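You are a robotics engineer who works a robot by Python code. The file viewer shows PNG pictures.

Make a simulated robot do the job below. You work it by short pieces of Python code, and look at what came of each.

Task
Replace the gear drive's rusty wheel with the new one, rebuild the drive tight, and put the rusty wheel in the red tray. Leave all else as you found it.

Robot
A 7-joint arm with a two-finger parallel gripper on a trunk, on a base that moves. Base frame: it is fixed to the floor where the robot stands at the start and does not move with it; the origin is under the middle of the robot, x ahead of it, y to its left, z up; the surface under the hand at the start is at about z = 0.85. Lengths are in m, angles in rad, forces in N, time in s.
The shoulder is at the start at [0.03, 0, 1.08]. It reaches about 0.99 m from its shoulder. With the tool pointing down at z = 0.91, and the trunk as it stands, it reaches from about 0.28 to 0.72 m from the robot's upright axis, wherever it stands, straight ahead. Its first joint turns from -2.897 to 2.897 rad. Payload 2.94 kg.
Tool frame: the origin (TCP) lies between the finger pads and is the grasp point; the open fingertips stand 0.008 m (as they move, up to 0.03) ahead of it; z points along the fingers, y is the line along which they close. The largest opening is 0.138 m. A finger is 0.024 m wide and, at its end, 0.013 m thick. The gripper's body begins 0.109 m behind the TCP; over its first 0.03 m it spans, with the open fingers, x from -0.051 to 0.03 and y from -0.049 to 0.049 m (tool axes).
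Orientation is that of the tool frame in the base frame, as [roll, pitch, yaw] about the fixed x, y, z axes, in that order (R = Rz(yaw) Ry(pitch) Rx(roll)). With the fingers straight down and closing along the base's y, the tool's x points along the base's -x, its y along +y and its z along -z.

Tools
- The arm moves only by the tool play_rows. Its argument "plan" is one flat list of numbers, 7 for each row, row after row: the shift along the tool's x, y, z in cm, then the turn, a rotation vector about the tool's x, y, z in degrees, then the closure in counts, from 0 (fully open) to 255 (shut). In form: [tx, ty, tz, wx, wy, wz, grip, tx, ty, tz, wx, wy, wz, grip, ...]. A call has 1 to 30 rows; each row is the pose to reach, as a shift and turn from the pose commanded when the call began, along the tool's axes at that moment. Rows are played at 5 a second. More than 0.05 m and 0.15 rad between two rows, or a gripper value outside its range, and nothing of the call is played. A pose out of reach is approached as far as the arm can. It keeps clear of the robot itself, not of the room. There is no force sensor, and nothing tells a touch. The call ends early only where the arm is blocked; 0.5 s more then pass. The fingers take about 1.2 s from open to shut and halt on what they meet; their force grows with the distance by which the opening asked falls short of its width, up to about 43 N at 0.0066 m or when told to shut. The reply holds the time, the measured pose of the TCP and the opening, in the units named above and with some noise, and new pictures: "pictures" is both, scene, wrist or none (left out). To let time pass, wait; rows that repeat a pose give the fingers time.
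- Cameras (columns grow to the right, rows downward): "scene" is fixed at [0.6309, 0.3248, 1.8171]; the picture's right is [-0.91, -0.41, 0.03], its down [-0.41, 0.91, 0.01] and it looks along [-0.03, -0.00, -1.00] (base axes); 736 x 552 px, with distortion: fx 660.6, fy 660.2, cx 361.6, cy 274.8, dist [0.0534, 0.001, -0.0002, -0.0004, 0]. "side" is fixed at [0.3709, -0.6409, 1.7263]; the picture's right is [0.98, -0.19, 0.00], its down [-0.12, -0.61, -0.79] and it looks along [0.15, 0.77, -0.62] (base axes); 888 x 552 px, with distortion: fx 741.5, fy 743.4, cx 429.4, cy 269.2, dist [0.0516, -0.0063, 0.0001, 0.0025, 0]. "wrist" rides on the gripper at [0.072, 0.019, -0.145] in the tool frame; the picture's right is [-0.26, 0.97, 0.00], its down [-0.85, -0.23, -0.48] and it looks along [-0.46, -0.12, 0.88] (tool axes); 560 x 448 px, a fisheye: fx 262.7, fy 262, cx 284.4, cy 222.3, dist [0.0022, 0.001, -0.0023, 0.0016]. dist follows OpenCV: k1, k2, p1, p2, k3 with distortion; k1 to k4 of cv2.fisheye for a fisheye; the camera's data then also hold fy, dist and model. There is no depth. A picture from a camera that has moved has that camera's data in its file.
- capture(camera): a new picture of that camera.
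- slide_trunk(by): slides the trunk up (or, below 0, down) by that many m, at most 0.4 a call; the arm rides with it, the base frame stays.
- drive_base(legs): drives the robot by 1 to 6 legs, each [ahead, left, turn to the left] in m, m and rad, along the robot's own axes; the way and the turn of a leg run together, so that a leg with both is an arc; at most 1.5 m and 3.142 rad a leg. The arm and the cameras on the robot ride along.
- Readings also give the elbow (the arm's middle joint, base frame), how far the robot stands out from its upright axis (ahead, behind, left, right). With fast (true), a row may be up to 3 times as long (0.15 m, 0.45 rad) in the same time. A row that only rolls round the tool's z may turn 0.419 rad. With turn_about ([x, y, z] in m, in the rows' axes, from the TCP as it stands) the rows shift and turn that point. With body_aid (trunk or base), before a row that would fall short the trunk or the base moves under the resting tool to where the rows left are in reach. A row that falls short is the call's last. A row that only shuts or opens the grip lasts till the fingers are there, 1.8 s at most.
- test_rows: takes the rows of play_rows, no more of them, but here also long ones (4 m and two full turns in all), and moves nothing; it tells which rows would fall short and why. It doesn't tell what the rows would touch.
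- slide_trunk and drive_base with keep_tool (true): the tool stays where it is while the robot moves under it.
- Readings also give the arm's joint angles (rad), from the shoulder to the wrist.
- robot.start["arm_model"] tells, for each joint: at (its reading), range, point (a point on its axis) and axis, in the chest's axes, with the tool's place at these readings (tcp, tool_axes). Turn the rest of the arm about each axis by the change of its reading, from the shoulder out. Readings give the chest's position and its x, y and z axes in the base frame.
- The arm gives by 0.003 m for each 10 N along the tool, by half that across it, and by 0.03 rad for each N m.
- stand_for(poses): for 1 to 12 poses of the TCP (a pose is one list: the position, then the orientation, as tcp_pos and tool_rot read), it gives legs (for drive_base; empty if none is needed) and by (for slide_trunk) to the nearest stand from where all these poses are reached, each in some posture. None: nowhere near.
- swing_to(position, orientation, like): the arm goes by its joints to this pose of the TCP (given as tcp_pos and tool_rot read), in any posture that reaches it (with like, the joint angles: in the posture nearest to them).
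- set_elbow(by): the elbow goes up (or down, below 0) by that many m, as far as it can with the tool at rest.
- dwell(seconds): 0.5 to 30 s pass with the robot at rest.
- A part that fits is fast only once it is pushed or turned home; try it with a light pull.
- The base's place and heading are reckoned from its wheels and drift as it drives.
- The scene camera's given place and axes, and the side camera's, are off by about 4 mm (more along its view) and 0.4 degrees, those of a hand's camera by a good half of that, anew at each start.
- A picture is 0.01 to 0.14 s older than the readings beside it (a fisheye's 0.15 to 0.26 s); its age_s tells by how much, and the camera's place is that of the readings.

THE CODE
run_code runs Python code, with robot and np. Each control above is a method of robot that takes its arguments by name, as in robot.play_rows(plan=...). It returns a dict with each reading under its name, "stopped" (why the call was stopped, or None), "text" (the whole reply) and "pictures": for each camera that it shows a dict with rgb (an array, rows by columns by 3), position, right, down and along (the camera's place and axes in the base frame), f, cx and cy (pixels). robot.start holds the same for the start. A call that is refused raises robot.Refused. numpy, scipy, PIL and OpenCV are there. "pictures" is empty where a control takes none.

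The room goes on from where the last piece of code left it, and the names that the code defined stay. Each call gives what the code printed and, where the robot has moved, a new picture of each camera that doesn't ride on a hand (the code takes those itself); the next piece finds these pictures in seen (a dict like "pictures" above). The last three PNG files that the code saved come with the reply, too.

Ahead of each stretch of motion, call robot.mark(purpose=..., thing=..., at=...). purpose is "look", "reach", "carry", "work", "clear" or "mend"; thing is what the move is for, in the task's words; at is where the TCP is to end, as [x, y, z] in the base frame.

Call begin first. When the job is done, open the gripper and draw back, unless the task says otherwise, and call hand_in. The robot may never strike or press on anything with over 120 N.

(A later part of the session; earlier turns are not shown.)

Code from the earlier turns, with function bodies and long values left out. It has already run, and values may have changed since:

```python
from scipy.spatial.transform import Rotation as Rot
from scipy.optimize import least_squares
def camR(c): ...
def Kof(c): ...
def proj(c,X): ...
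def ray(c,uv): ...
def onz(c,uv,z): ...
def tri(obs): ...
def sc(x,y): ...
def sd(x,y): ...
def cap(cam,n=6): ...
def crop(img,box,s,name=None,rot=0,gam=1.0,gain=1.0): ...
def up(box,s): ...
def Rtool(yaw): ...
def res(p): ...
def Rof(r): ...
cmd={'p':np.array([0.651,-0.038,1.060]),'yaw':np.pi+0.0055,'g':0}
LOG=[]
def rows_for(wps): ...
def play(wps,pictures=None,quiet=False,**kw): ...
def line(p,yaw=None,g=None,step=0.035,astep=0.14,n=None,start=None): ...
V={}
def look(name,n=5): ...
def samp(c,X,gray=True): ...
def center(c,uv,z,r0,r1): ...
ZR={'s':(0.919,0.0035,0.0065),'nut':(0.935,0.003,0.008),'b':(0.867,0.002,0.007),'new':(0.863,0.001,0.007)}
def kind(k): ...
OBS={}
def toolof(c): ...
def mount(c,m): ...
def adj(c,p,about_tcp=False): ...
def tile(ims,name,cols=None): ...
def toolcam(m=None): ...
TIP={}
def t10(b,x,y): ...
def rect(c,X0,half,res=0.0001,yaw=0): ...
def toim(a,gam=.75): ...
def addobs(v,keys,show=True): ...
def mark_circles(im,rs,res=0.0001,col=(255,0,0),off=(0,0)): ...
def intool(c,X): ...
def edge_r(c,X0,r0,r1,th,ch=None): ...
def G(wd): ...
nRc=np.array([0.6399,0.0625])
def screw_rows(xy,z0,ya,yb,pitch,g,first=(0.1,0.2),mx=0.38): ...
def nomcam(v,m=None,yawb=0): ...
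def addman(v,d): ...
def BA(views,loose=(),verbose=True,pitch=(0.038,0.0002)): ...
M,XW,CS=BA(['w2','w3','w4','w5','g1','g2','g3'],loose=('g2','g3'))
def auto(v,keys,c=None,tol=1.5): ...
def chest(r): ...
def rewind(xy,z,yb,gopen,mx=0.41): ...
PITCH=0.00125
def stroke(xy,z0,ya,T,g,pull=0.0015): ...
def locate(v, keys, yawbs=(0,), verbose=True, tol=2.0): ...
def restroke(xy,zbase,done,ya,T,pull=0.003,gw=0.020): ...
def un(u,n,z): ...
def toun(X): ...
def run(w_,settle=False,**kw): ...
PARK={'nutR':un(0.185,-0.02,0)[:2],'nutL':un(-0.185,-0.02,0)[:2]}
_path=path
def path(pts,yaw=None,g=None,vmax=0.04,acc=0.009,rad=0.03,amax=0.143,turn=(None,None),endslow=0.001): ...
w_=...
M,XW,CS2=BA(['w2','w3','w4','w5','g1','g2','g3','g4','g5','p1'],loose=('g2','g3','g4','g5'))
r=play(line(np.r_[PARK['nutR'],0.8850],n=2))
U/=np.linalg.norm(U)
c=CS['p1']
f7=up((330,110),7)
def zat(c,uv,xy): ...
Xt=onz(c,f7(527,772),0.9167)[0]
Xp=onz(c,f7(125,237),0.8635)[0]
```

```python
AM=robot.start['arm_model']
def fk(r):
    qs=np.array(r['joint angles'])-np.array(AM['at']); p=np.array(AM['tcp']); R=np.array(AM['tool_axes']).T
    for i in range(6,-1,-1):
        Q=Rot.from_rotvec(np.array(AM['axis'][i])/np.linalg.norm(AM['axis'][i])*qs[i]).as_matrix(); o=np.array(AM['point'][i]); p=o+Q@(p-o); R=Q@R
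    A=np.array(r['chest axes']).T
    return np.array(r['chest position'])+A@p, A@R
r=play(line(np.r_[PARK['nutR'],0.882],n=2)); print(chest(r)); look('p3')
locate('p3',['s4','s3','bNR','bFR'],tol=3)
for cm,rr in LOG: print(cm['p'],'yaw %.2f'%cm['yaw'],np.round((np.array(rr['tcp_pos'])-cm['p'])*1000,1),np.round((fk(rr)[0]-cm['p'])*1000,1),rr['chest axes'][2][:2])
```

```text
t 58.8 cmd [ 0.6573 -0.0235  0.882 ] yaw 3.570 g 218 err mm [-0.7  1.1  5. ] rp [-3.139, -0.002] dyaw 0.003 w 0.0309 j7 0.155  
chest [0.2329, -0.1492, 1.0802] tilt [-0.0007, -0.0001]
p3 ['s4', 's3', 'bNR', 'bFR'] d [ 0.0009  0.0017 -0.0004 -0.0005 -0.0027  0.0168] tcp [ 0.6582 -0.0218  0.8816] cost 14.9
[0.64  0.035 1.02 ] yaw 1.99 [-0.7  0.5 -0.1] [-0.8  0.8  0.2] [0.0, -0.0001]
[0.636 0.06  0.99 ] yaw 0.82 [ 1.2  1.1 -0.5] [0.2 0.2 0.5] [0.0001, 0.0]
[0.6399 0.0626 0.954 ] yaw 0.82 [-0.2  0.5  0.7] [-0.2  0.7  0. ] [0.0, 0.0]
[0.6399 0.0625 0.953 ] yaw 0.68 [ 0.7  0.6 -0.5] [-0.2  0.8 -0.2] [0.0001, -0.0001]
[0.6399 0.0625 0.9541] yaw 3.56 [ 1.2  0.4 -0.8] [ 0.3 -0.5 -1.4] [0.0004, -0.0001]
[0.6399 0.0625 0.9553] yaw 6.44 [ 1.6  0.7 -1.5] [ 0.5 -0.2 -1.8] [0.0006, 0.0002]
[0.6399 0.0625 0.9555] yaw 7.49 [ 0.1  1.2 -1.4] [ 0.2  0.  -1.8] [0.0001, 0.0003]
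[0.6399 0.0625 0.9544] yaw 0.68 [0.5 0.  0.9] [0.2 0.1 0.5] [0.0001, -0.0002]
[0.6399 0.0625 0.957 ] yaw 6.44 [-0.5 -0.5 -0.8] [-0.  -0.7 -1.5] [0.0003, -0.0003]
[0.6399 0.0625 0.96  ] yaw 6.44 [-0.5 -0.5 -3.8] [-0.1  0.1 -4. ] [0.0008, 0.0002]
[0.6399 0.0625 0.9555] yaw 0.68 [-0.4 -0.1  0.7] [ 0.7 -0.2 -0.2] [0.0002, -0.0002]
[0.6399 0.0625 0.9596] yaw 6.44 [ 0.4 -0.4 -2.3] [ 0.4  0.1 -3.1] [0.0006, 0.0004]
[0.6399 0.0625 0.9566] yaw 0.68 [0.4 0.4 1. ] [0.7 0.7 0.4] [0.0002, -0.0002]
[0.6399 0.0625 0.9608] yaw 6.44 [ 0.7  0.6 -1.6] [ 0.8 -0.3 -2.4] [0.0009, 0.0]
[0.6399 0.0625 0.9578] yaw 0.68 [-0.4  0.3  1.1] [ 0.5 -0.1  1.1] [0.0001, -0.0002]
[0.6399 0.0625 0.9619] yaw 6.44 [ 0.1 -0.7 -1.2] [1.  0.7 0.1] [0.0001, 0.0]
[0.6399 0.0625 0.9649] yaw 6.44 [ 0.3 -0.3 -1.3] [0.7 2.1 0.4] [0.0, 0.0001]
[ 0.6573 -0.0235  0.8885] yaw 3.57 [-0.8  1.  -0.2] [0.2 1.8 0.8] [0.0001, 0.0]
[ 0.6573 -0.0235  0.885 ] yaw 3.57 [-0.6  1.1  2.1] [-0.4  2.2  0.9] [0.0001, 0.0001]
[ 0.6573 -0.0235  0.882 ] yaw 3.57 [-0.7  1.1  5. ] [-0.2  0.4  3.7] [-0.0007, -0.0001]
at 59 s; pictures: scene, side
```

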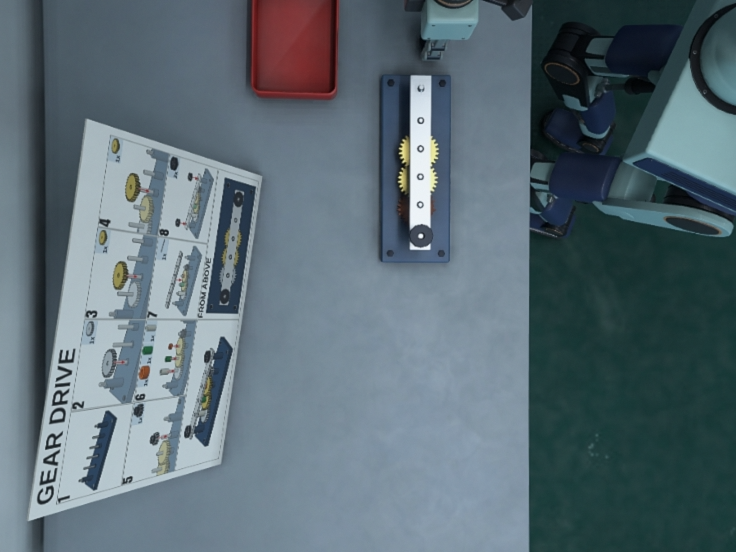

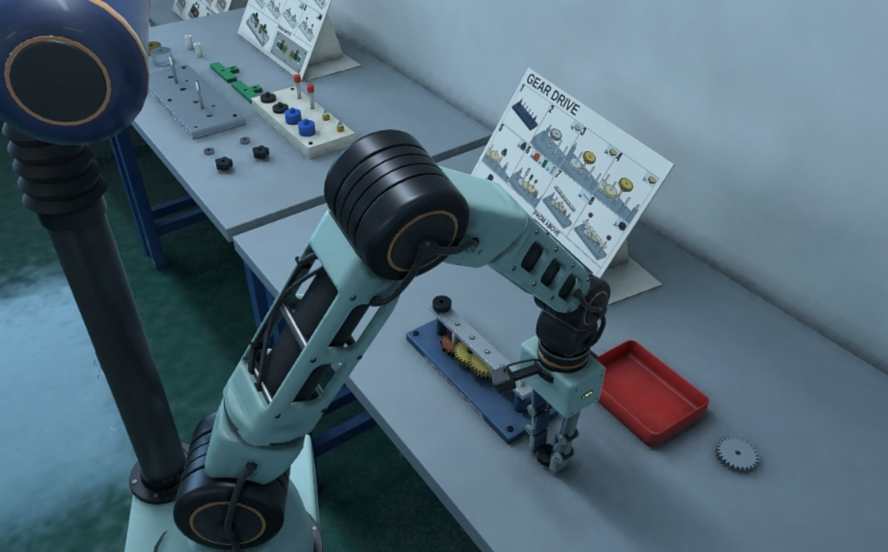

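```python
ZT=0.8495
PK={'nutR':dict(p=np.r_[PARK['nutR'],0.8855],yaw=cmd['yaw'])}
robot.mark(purpose="clear",thing="right nut",at=[*PARK['nutR'],0.93])
p_=PK['nutR']['p']
r=play([(p_,cmd['yaw'],cmd['g']),(p_,cmd['yaw'],G(0.048))]); look('p4')
nLc=XW['nutL'][:2].copy(); yL=np.radians(69.5)
robot.mark(purpose="reach",thing="left nut of the gear drive",at=[*nLc,0.953])
w_=path([np.r_[PARK['nutR'],0.99],np.r_[nLc,0.99],np.r_[nLc,0.9525]],yaw=yL,turn=(0.03,0.01),rad=[0.03,0.02])
print(len(w_), np.round([toun(p)[[0,2]] for p,_,_ in w_],3).T)
r=run(w_,settle=True); print(r['joint angles'])
look('n1'); crop(V['n1']['rgb'],(0,0,560,448),2.5,'a.png')
tile([crop(V[v]['rgb'],(245,155,325,235),7,gam=.6) for v in ['w5','p4','n1']],'b.png')
```

```text
t 59.7 cmd [ 0.6573 -0.0235  0.8855] yaw 3.570 g 166 err mm [ 0.5  0.4 -0.1] rp [-3.141, -0.002] dyaw 0.003 w 0.0481 j7 0.15  
23 [[ 0.185  0.185  0.185  0.185  0.174  0.154  0.134  0.116  0.098  0.08   0.063  0.045  0.028  0.01  -0.009 -0.029 -0.05  -0.074 -0.094 -0.1   -0.1   -0.1
  -0.1  ]
 [ 0.894  0.912  0.937  0.966  0.986  0.99   0.99   0.99   0.99   0.99   0.99   0.99   0.99   0.99   0.99   0.99   0.99   0.99   0.986  0.971  0.96   0.954
   0.952]]
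t 64.7 cmd [0.5559 0.2445 0.9525] yaw 1.213 g 166 err mm [-1.8 -0.1 -1.1] rp [-3.139, 0.0] dyaw -0.000 w 0.0481 j7 3.007  
    chest [0.2334, -0.1491, 1.0804] tilt [0.0001, 0.0]
[-0.651, 0.454, 0.354, 1.737, -0.183, 0.986, 3.007]
at 65 s; pictures: scene, side, a.png, b.png
```

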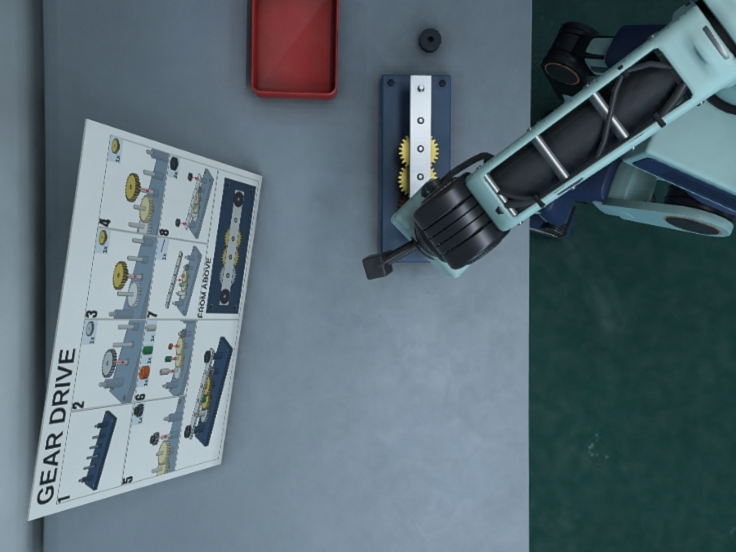

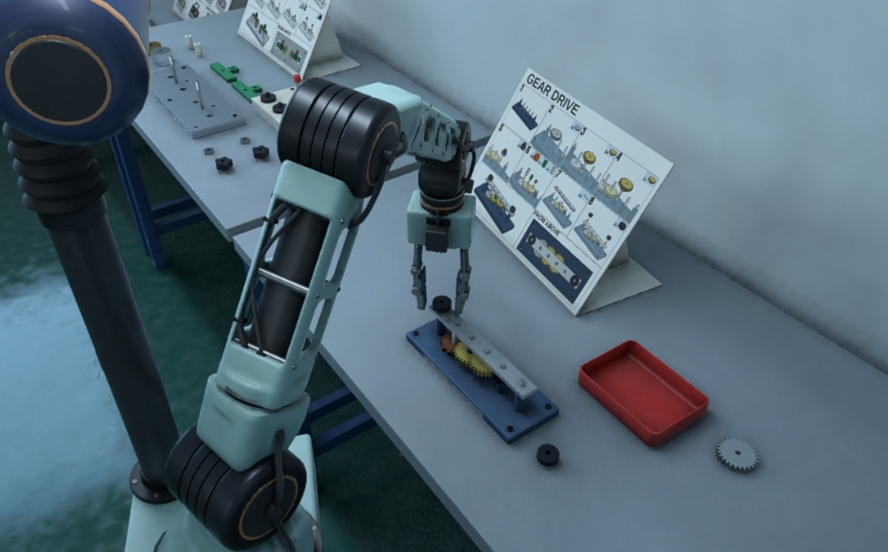

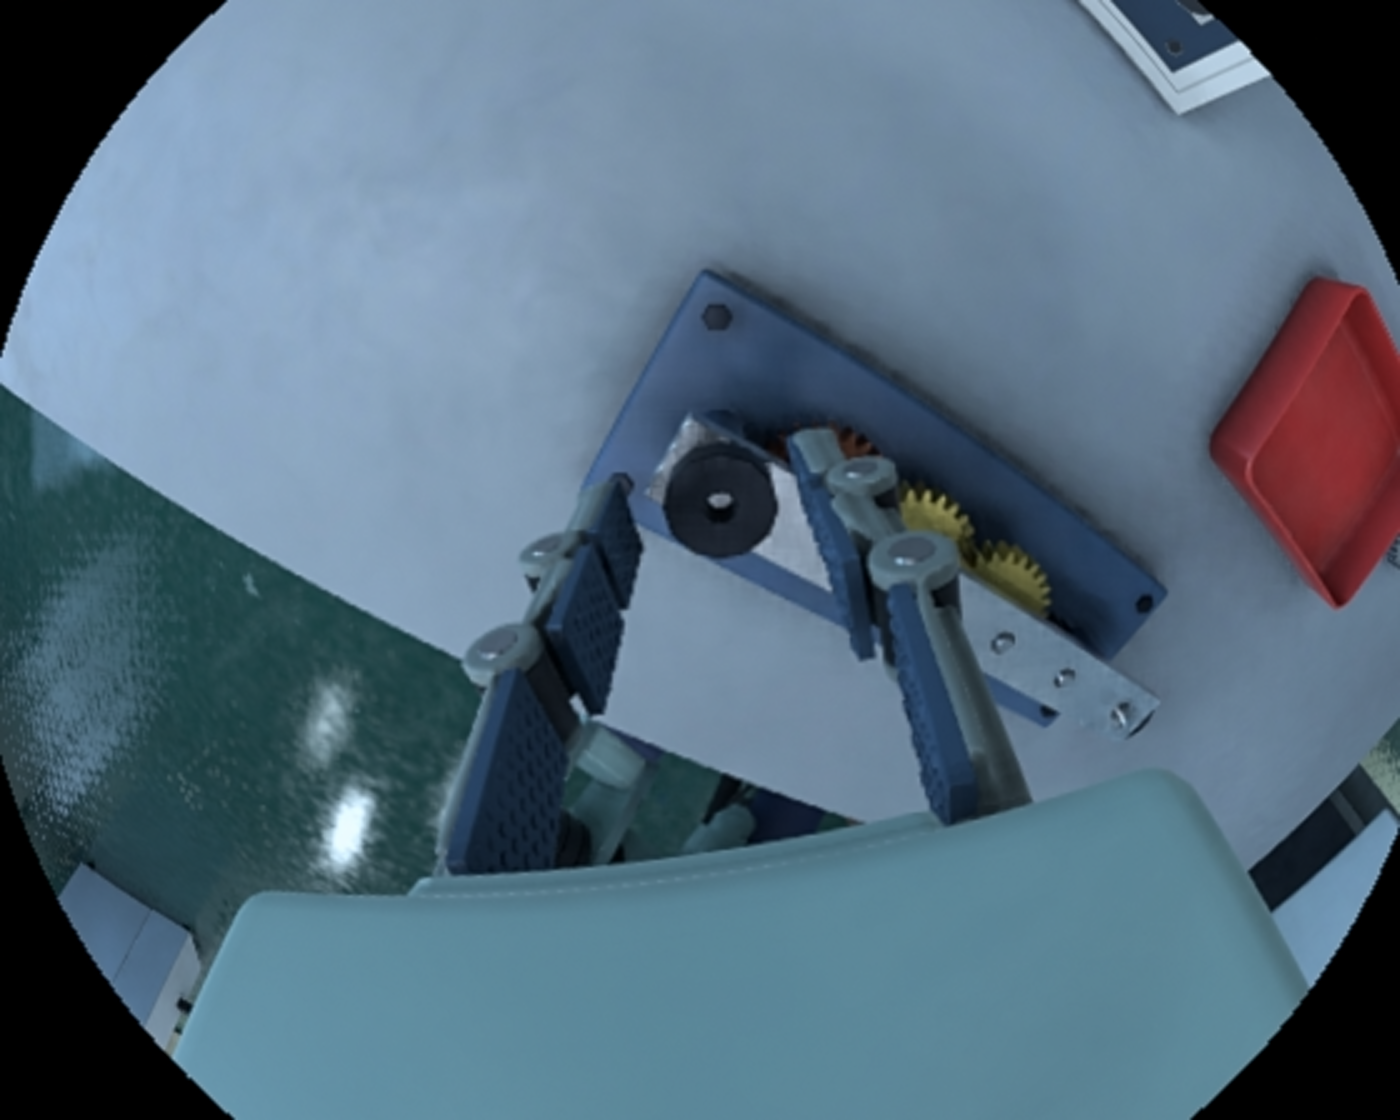

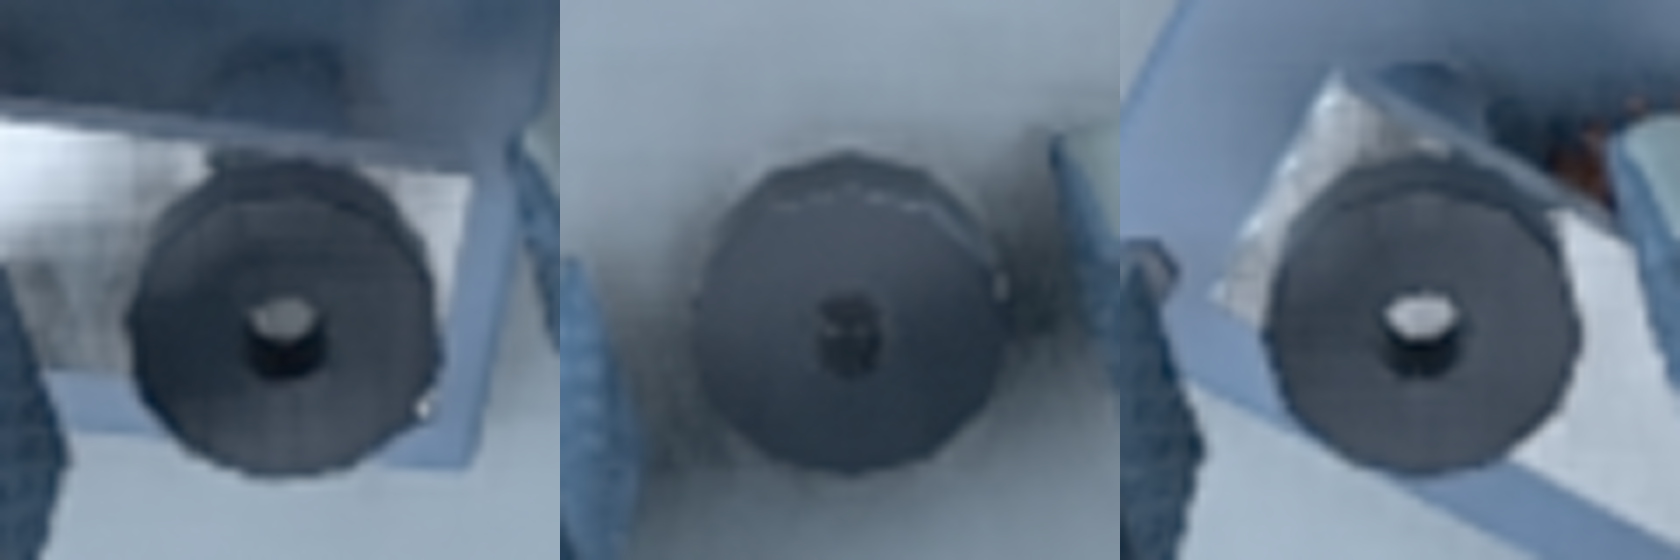

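```python
def tcam(v):
    c=toolcam(); c['rgb']=V[v]['rgb']; return c
def fit_circle(c,X0,R,ths,dr=0.002,ch=None,sign=0,free=False,it=3):
    X0=np.array(X0,float)
    for _ in range(it):
        rr=np.linspace(R-dr,R+dr,81); G_=np.stack([rr[None]*np.cos(ths)[:,None],rr[None]*np.sin(ths)[:,None],0*rr[None]*ths[:,None]],-1)+X0
        v=samp(c,G_) if ch is None else ch(samp(c,G_,False))
        g=np.gradient(v,axis=1); g=np.abs(g) if sign==0 else g*sign
        i=g.argmax(1); e=rr[i]; wt=np.clip(g.max(1),0,np.percentile(g.max(1),60))*((i>1)&(i<79))
        def f(p): return (e-(p[2] if free else R)-p[0]*np.cos(ths)-p[1]*np.sin(ths))*wt/wt.max()
        s=least_squares(f,[0,0,R] if free else [0,0],loss='soft_l1',f_scale=0.0002,x_scale=1e-3); X0[:2]+=s.x[:2]
        if free: R=s.x[2]
    return X0,R
def nut_tool(v,z,x0=(0,0)):
    ths=np.radians(np.r_[np.arange(-60,61,3),np.arange(120,241,3)]) if V[v]['cmd']['g']>200 else np.radians(np.arange(80,300,3))
    if V[v]['cmd']['g']>200: ths=np.radians(np.arange(130,231,2))
    return fit_circle(tcam(v),[*x0,z],0.0155,ths,dr=0.0016,sign=1)[0]
for v,z,x0 in [('w5',0.0209,(0,0)),('g1',0.0199,(0,0)),('g3',0.0199,(0,0)),('g11',0.021,(0,0)),('p1',0.021,(0,0)),('p4',0.021,(0,0)),('n1',0.0195,(0,0.002))]: print(v,nut_tool(v,z,x0))
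print(fk(r)[0]-cmd['p'])
addman('n1',{'bFL':(717,317),'s3':(1003,643),'s4':(1064,677),'bFR':(1145,604)})
X=nut_tool('n1',0.0195,(0,.002)); OBS['n1']['nutL']=proj(toolcam(),X)[0]
M,XW,CS2=BA(['w2','w3','w4','w5','g1','g2','g3','g4','g5','p1','p2','n1'],loose=('g2','g3','g4','g5','n1','p1','p2')); CS.update(CS2)
print(intool(CS['n1'],XW['nutL']),intool(CS['g1'],XW['nutR']))
```

```text
w5 [-0.001   0.0001  0.0209]
g1 [-0.0013 -0.0003  0.0199]
g3 [-0.0013 -0.0003  0.0199]
g11 [-0.0007 -0.0002  0.021 ]
p1 [-0.0005 -0.0002  0.021 ]
p4 [-0.0006  0.0006  0.021 ]
n1 [-0.0005  0.002   0.0195]
[-0.001  -0.0002 -0.0007]
cost 30.570961651443604 mount [-0.0009 -0.0004  0.0007 -0.0014 -0.0006 -0.003 ] [0.0004 0.0003 0.0007 0.0015 0.002  0.0015]
tips [0.008  0.1381 0.027  0.0729 0.0281 0.052 ]
w2 [0.     0.0004 0.     0.0012 0.0014 0.0022] z 1.0600
w3 [-0.0006 -0.0007  0.0002 -0.0018  0.001   0.0113] z 1.0202
w4 [-0.0002 -0.0003  0.0003  0.0006 -0.0002  0.0184] z 0.9903
w5 [ 0.0001  0.0001 -0.0003 -0.0011 -0.0001  0.0016] z 0.9537
g1 [ 0.0005 -0.0002 -0.0003 -0.0009 -0.0003 -0.0022] z 0.9527
g2 [-0.0002 -0.0002 -0.001  -0.0005 -0.0003  0.0044] z 0.9531
g3 [ 0.0006 -0.0003 -0.0015 -0.0008 -0.0003 -0.039 ] z 0.9538
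g4 [ 0.0003  0.0001 -0.0018 -0.0023 -0.0021 -0.0062] z 0.9537
g5 [ 0.0006 -0.0001  0.001   0.0022 -0.      0.0001] z 0.9554
p1 [-0.0002  0.0013  0.0023  0.0004  0.0002  0.0002] z 0.8908
p2 [-0.0001  0.0005  0.0017 -0.0002  0.0001  0.0014] z 0.8867
n1 [-0.0007  0.0001  0.0005  0.0001  0.0006 -0.0015] z 0.9530
bFL [0.582  0.2786 0.8663] [0.7418 0.7074 0.9244]
bFR [0.6827 0.0575 0.8663] [0.3086 0.3113 0.9184]
bNL [0.5147 0.2482 0.8663] [0.8473 0.8802 0.9346]
bNR [0.6159 0.0269 0.8663] [0.3287 0.3522 0.9489]
new [ 0.9189 -0.0631  0.8611] [1.9512 1.1626 2.0895]
nutL [0.5571 0.2437 0.934 ] [0.6704 0.584  0.8203]
nutR [0.64   0.0625 0.9338] [0.3081 0.3097 0.8415]
s1 [0.5749 0.2048 0.9179] [0.5453 0.4741 0.8087]
s2 [0.5907 0.1703 0.9179] [0.4533 0.3934 0.8073]
s3 [0.6064 0.1358 0.9179] [0.3718 0.3271 0.8066]
s4 [0.6221 0.1013 0.9179] [0.3073 0.2825 0.8068]
pitch 0.03791320498840108
[-0.0002  0.002   0.0189] [-0.0002 -0.0004  0.019 ]
at 65 s; pictures: none, as the robot has not moved
```

```python
ZT=0.8505
O=np.mean([XW['s%d'%i][:2] for i in (1,2,3,4)],0); U=XW['s4'][:2]-XW['s1'][:2]; U/=np.linalg.norm(U); N=np.array([-U[1],U[0]])
nLc=np.array([0.5577,0.2438])
robot.mark(purpose="work",thing="left nut: unscrew",at=[*nLc,0.958])
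p_=np.r_[nLc,0.9527]
r=play([(p_,yL,G(0.038)),(p_,yL,G(0.020))]); look('n2'); print(nut_tool('n2',0.0195))
def st(r): return 'fk err %s %s q %s'%(np.round((fk(r)[0]-cmd['p'])*1000,1),chest(r),r['joint angles'])
assert abs(r['gripper_width']-0.0309)<0.0012
r=play(stroke(nLc,0.9527,yL,np.radians(360),G(0.020),0.0)); print(st(r)); look('n3'); turnsL=360
print(r['text'])
tile([crop(V[v]['rgb'],(245,155,325,235),7,gam=.6) for v in ['n2','n3']],'b.png')
```

```text
t 65.6 cmd [0.5577 0.2438 0.9527] yaw 1.213 g 218 err mm [-0.7 -1.   0.2] rp [-3.139, 0.0] dyaw -0.000 w 0.0311 j7 2.976  
[ 0.0001 -0.0003  0.0195]
t 69.6 cmd [0.5577 0.2438 0.9539] yaw 7.496 g 218 err mm [-0.3 -0.6  0. ] rp [-3.139, 0.001] dyaw -0.000 w 0.0311 j7 -2.639  
fk err [-0.9 -0.2  0.5] chest [0.2333, -0.149, 1.0805] tilt [-0.0002, 0.0001] q [-0.021, 1.066, 1.52, 1.733, -1.075, 1.449, -2.639]
clock: 69.6
tcp_pos: [0.5574, 0.2432, 0.954]
tool_rot: [-3.139, 0.001, 1.213]
gripper_width: 0.0311
joint angles: [-0.021, 1.066, 1.52, 1.733, -1.075, 1.449, -2.639]
elbow: [0.5801, -0.1063, 1.2526]
joints allow a turn about the tool's z of: [6.283, -0.349]
trunk travel left (down, up): [-0.3, 0.154]
robot x, y, heading: [0.2335, -0.1504, 0.004]
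stands out: [0.415, 0.283, 0.475, 0.283]
chest position: [0.2333, -0.149, 1.0805]
chest axes: [[1.0, 0.006, 0.0001], [-0.006, 1.0, -0.0001], [-0.0002, 0.0001, 1.0]]
at 70 s; pictures: scene, side, b.png
```

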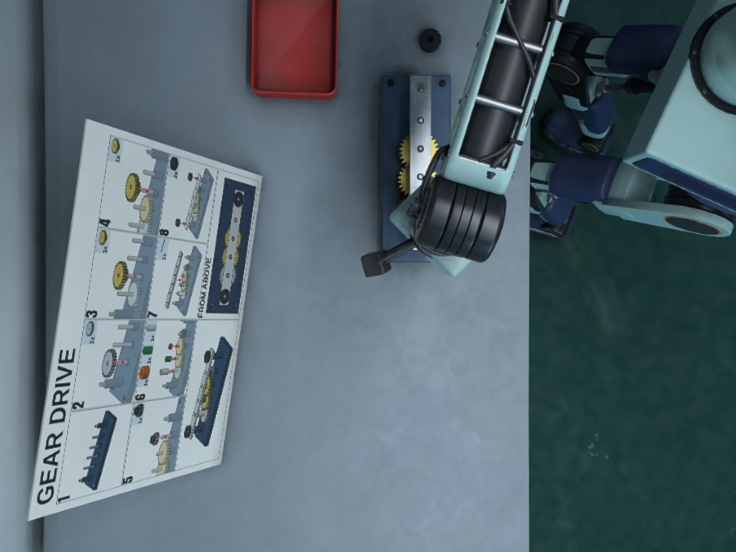

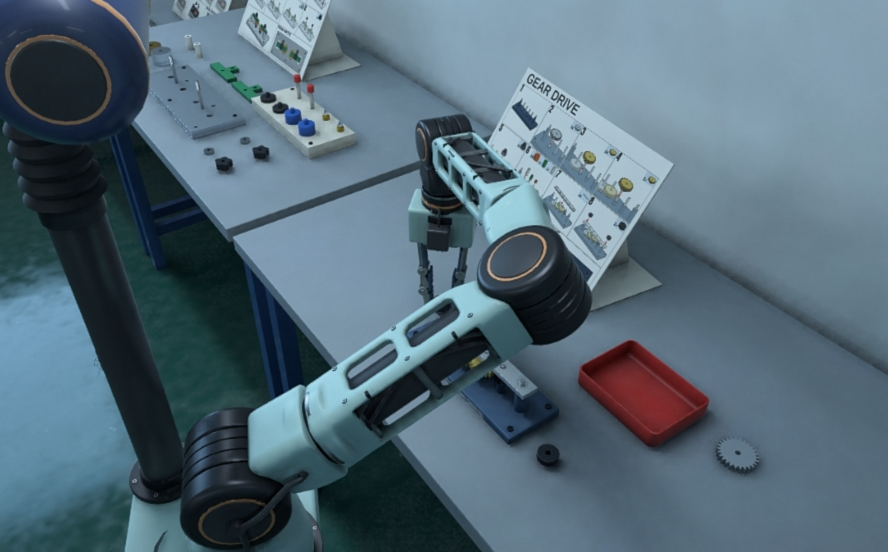

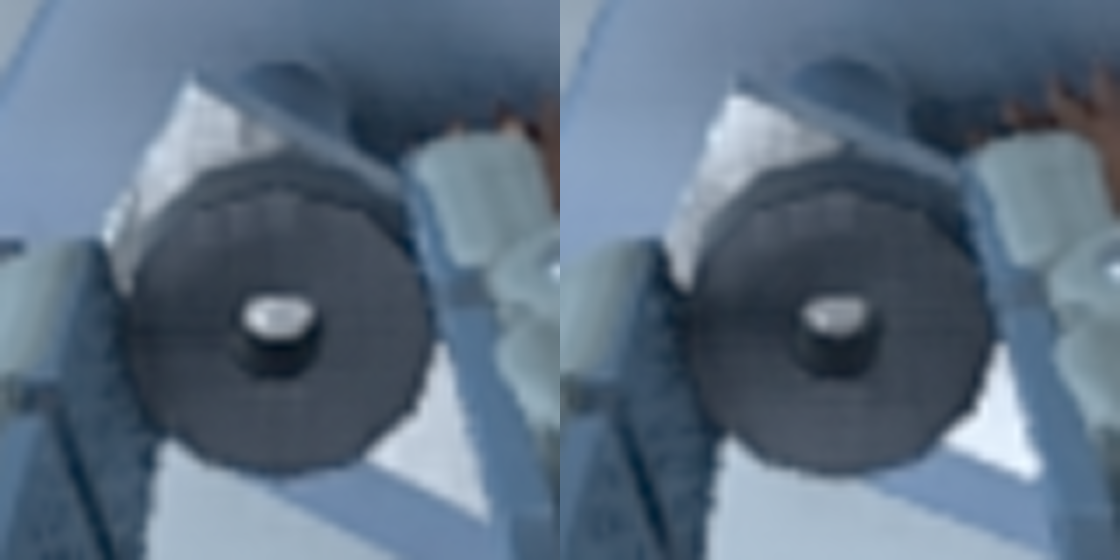

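```python
def restroke(xy,zbase,done,ya,T,pull=0.0,gw=0.020):
    zg=zbase+done/360*PITCH; p_=np.r_[xy,zg]
    w_=rewind(xy,zg,ya,G(0.042)); w_.append((p_,ya,G(gw)))
    r=play(w_); print(st(r))
    assert abs(r['gripper_width']-0.031)<0.0015 and not r['stopped']
    r=play(stroke(xy,zg,ya,np.radians(T),G(gw),pull)); print(st(r))
    assert not r['stopped']
    return r
for i in range(4):
    r=restroke(nLc,0.9527,turnsL,yL,330,pull=0.003 if i==3 else 0.0); turnsL+=330; look('n%d'%(4+i),3)
tile([crop(V['n%d'%i]['rgb'],(245,155,325,235),5,gam=.6) for i in range(4,8)],'b.png')
```

```text
t 74.5 cmd [0.5577 0.2438 0.9539] yaw 1.213 g 218 err mm [-0.1 -0.2 -0. ] rp [-3.139, 0.0] dyaw -0.002 w 0.0311 j7 2.978  
fk err [0.3 0.6 0.7] chest [0.2342, -0.1486, 1.0795] tilt [-0.0001, 0.0001] q [-0.695, 0.443, 0.291, 1.731, -0.147, 0.99, 2.978]
t 78.3 cmd [0.5577 0.2438 0.9551] yaw 6.973 g 218 err mm [-0.8  0.  -0.1] rp [-3.138, -0.001] dyaw 0.001 w 0.0311 j7 -2.155  
fk err [0.1 0.5 0.6] chest [0.2342, -0.1487, 1.079] tilt [-0.0001, 0.0001] q [-0.026, 0.988, 1.456, 1.733, -1.005, 1.384, -2.155]
t 83.0 cmd [0.5577 0.2438 0.9551] yaw 1.213 g 218 err mm [-0.5  0.5  0.2] rp [-3.134, 0.001] dyaw -0.003 w 0.0311 j7 2.972  
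fk err [-0.1  1.2  0.7] chest [0.2343, -0.1487, 1.0798] tilt [0.0, 0.0] q [-0.695, 0.443, 0.29, 1.728, -0.14, 0.993, 2.972]
t 86.8 cmd [0.5577 0.2438 0.9562] yaw 6.973 g 218 err mm [0.  0.  0.8] rp [-3.14, -0.003] dyaw 0.001 w 0.0311 j7 -2.155  
fk err [0.2 0.6 0.6] chest [0.2336, -0.1489, 1.0803] tilt [-0.0002, 0.0] q [-0.024, 0.99, 1.457, 1.733, -1.007, 1.382, -2.155]
t 91.6 cmd [0.5577 0.2438 0.9562] yaw 1.213 g 218 err mm [-0.3  0.5 -1.6] rp [-3.139, 0.001] dyaw -0.000 w 0.0311 j7 2.974  
fk err [-1.8  1.5 -1.2] chest [0.2322, -0.1478, 1.0786] tilt [-0.0001, 0.0002] q [-0.696, 0.442, 0.29, 1.728, -0.145, 0.995, 2.974]
t 95.4 cmd [0.5577 0.2438 0.9574] yaw 6.973 g 218 err mm [-0.8  0.2 -0.5] rp [3.141, 0.002] dyaw 0.004 w 0.0311 j7 -2.161  
fk err [-1.6  1.5 -1.1] chest [0.2322, -0.1479, 1.0782] tilt [-0.0001, 0.0001] q [-0.028, 0.991, 1.459, 1.726, -1.004, 1.393, -2.161]
t 100.1 cmd [0.5577 0.2438 0.9574] yaw 1.213 g 218 err mm [-0.7  0.3 -0.3] rp [-3.136, 0.0] dyaw -0.000 w 0.0311 j7 2.972  
fk err [-0.9  1.3  0.2] chest [0.2328, -0.1481, 1.0803] tilt [-0.0002, 0.0001] q [-0.691, 0.442, 0.293, 1.726, -0.141, 0.997, 2.972]
t 104.0 cmd [0.5577 0.2438 0.9615] yaw 6.973 g 218 err mm [-0.5 -0.3  0.9] rp [-3.14, 0.003] dyaw 0.002 w 0.0311 j7 -2.161  
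fk err [-0.2  0.4  0.1] chest [0.233, -0.148, 1.0807] tilt [0.0001, 0.0001] q [-0.024, 0.988, 1.464, 1.724, -1.0, 1.398, -2.161]
at 104 s; pictures: scene, side, b.png
```

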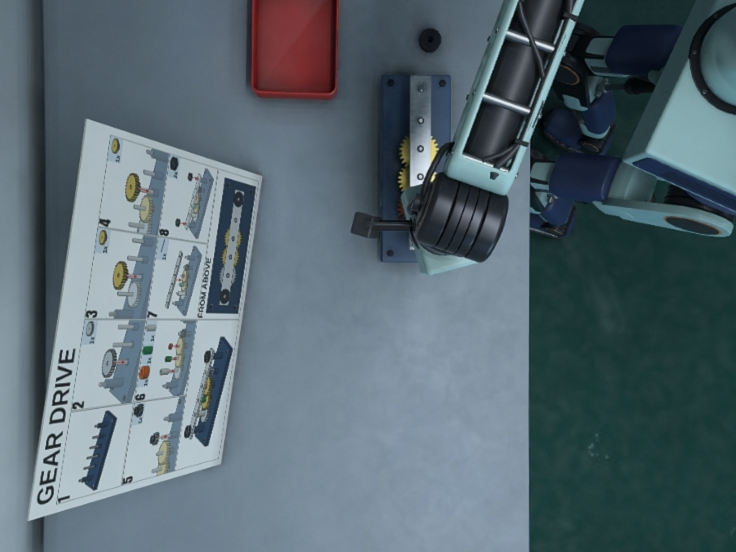

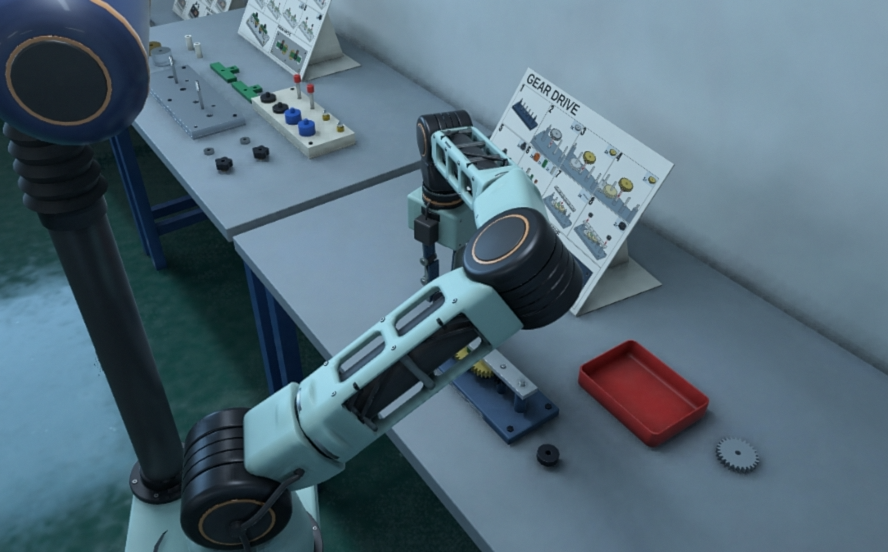

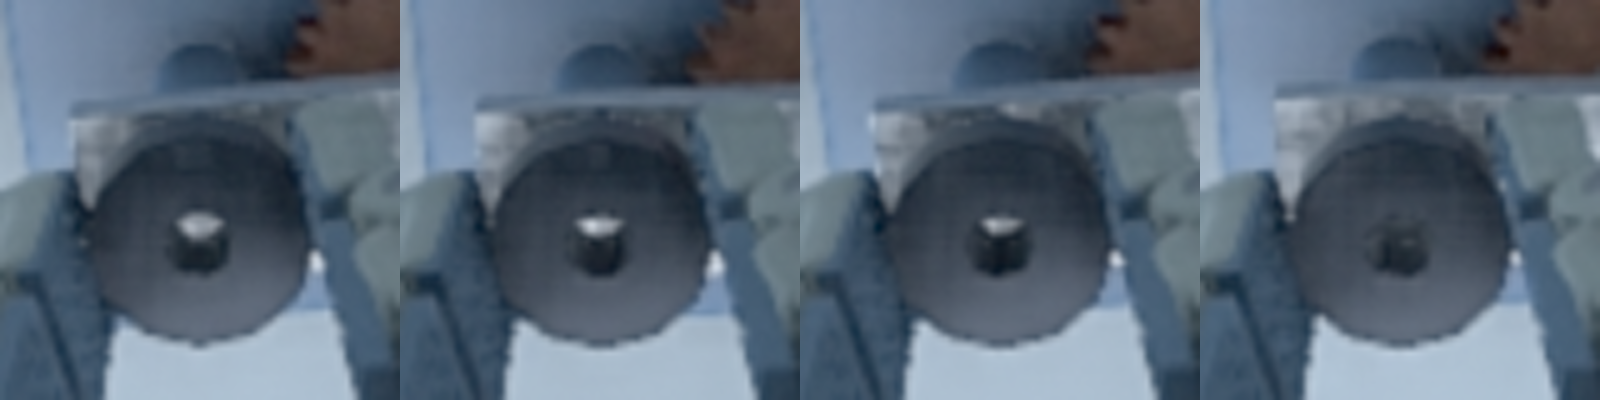

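```python
YW=np.arctan2(U[1],U[0])+2*np.pi; print(YW, nut_tool('n7',0.0195))
robot.mark(purpose="carry",thing="left nut, to the bench",at=[*PARK['nutL'],0.884])
w_=path([np.r_[nLc,0.985],np.r_[PARK['nutL'],0.985],np.r_[PARK['nutL'],0.8838]],yaw=YW,turn=(0.012,0.015),rad=[0.015,0.04])
print(len(w_), np.round([toun(p)[[0,2]] for p,_,_ in w_],3).T)
r=run(w_,settle=True); print(st(r))
look('q1'); crop(V['q1']['rgb'],(0,0,560,448),2.5,'a.png')
tile([crop(V['q1']['rgb'],(230,175,290,235),10,gam=.8),crop(V['q1']['rgb'],(285,160,345,220),10,gam=.8)],'b.png')
```

```text
5.140469511508525 [-0.0009 -0.0003  0.0195]
17 [[-0.1   -0.107 -0.122 -0.134 -0.145 -0.156 -0.165 -0.174 -0.18  -0.184 -0.185 -0.185 -0.185 -0.185 -0.185 -0.185 -0.185]
 [ 0.97   0.984  0.985  0.985  0.985  0.984  0.982  0.977  0.969  0.959  0.948  0.936  0.923  0.907  0.894  0.886  0.884]]
t 107.6 cmd [0.5034 0.313  0.8838] yaw 5.140 g 218 err mm [-2.3 -0.2  1.1] rp [3.138, 0.002] dyaw 0.002 w 0.0311 j7 -0.337  
    chest [0.233, -0.1481, 1.0802] tilt [0.0, 0.0001]
fk err [-1.3  0.7  0.1] chest [0.233, -0.1481, 1.0802] tilt [0.0, 0.0001] q [-0.421, 0.85, 0.984, 1.674, -0.791, 1.07, -0.337]
at 108 s; pictures: scene, side, a.png, b.png
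```

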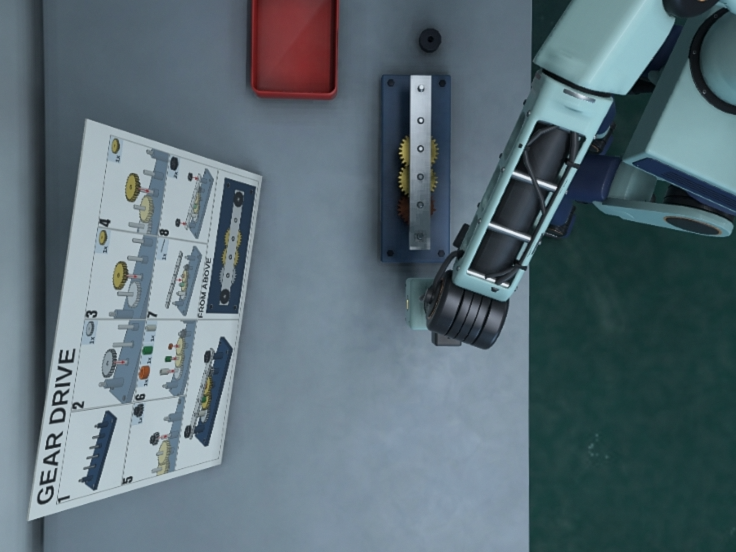

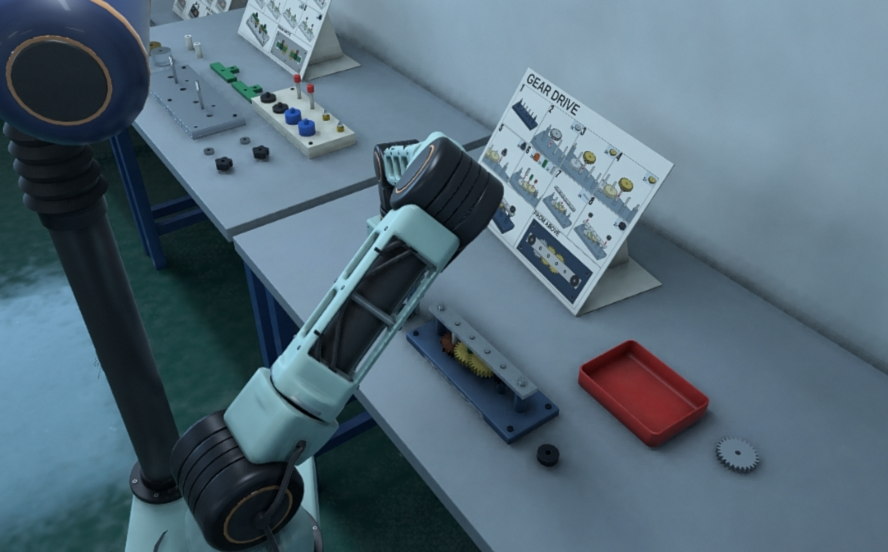

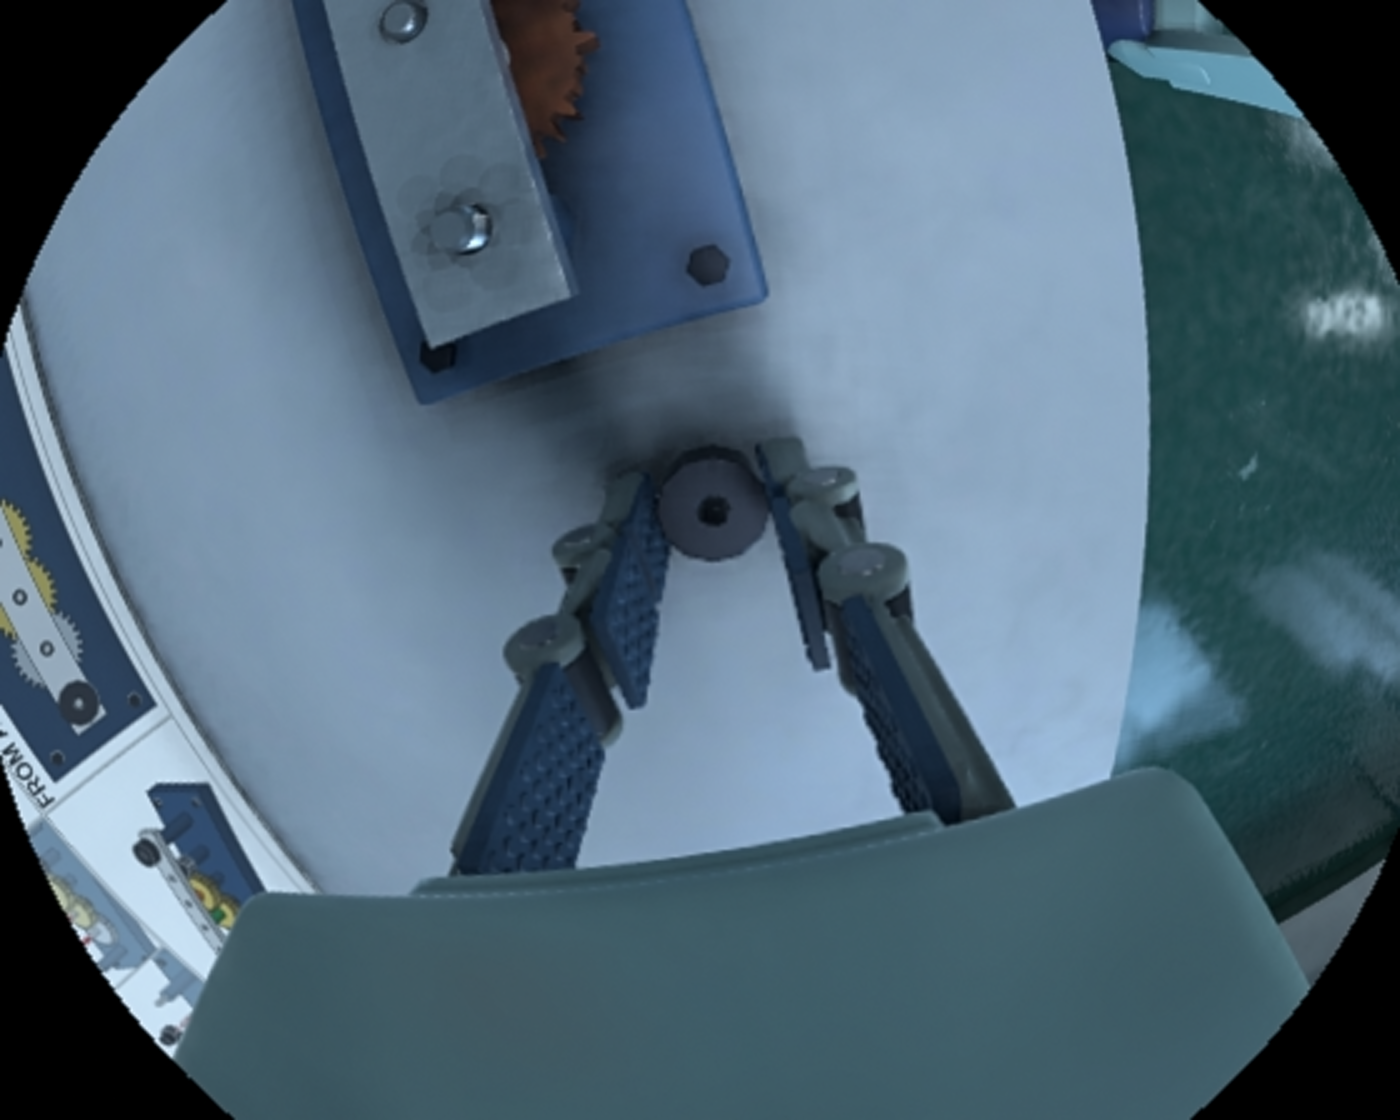

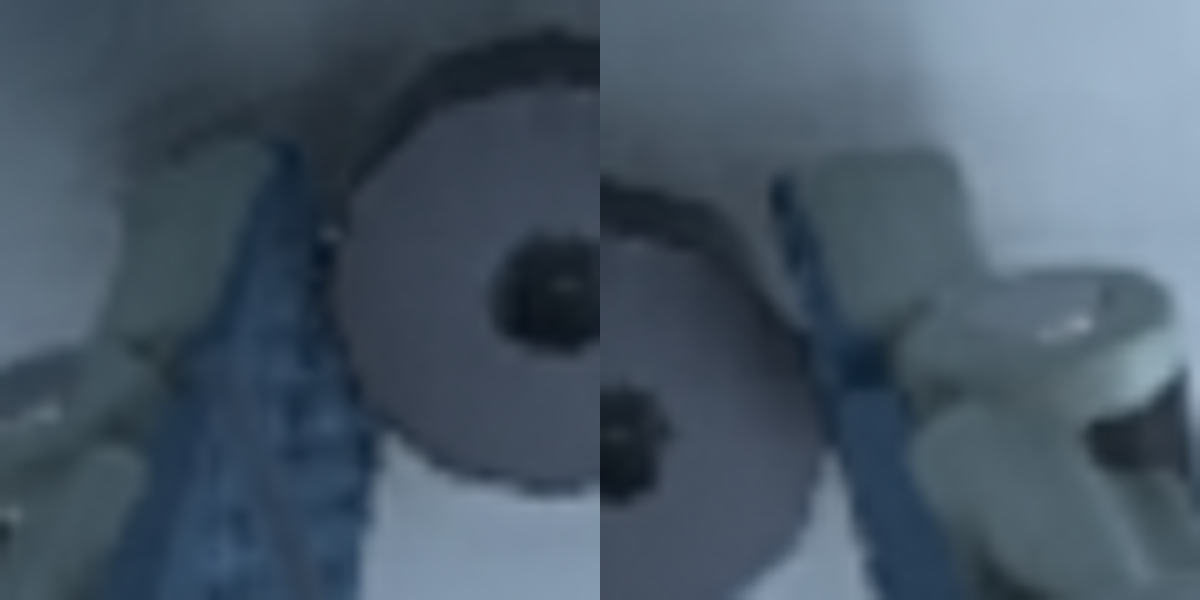

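```python
tc=toolcam()
def tipfit(uvs):
    def f(p): return (proj(tc,[[0.012,-p[1]/2+p[2],p[0]],[0.012,p[1]/2+p[2],p[0]]])-np.array(uvs)).ravel()
    s=least_squares(f,[0.028,0.03,0]); return s.x,np.round(s.fun,2)
print(tipfit([t10((230,175),297,140),t10((285,160),170,178)]))
for w_,uvs in TIP.items(): print(w_,tipfit([uvs[0],uvs[2]]))
PK['nutL']=dict(p=cmd['p'].copy(),yaw=cmd['yaw'])
robot.mark(purpose="clear",thing="left nut",at=[*PARK['nutL'],0.93])
r=play([(cmd['p'],cmd['yaw'],G(0.046))]); look('q2',3)
BRc=un(0,0,0.941)+np.array([0.0006,0,0])
robot.mark(purpose="reach",thing="bridge of the gear drive",at=BRc.tolist())
w_=path([np.r_[PARK['nutL'],0.975],np.r_[BRc[:2],0.975],BRc],rad=[0.025,0.02])
print(len(w_), np.round([toun(p)[[0,2]] for p,_,_ in w_],3).T)
r=run(w_,settle=True); print(st(r))
look('b1'); crop(V['b1']['rgb'],(0,0,560,448),2.5,'a.png')
```

```text
(array([0.0279, 0.0305, 0.    ]), array([-0.06, -0.22,  0.05,  0.22]))
0.138 (array([ 0.008 ,  0.1382, -0.0002]), array([ 0.07,  0.26, -0.05, -0.24]))
0.0724 (array([0.0268, 0.0729, 0.0001]), array([-0.04, -0.14,  0.03,  0.14]))
0.0514 (array([0.0279, 0.0521, 0.0002]), array([-0.07, -0.27,  0.06,  0.26]))
t 108.4 cmd [0.5034 0.313  0.8838] yaw 5.140 g 170 err mm [-2.3 -0.2  1.2] rp [3.138, 0.002] dyaw 0.002 w 0.0459 j7 -0.337  
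13 [[-0.185 -0.185 -0.185 -0.177 -0.138 -0.099 -0.065 -0.037 -0.013 -0.001  0.     0.     0.   ]
 [ 0.893  0.911  0.937  0.971  0.975  0.975  0.975  0.975  0.974  0.963  0.95   0.943  0.941]]
t 111.4 cmd [0.5991 0.153  0.941 ] yaw 5.140 g 170 err mm [-2.1 -0.2  0.3] rp [3.138, 0.0] dyaw 0.002 w 0.0459 j7 -0.688  
    chest [0.233, -0.1482, 1.0805] tilt [0.0, 0.0]
fk err [-1.   0.3  0.2] chest [0.233, -0.1482, 1.0805] tilt [0.0, 0.0] q [0.152, 0.66, 1.171, 1.892, -0.693, 1.077, -0.688]
at 111 s; pictures: scene, side, a.png
```

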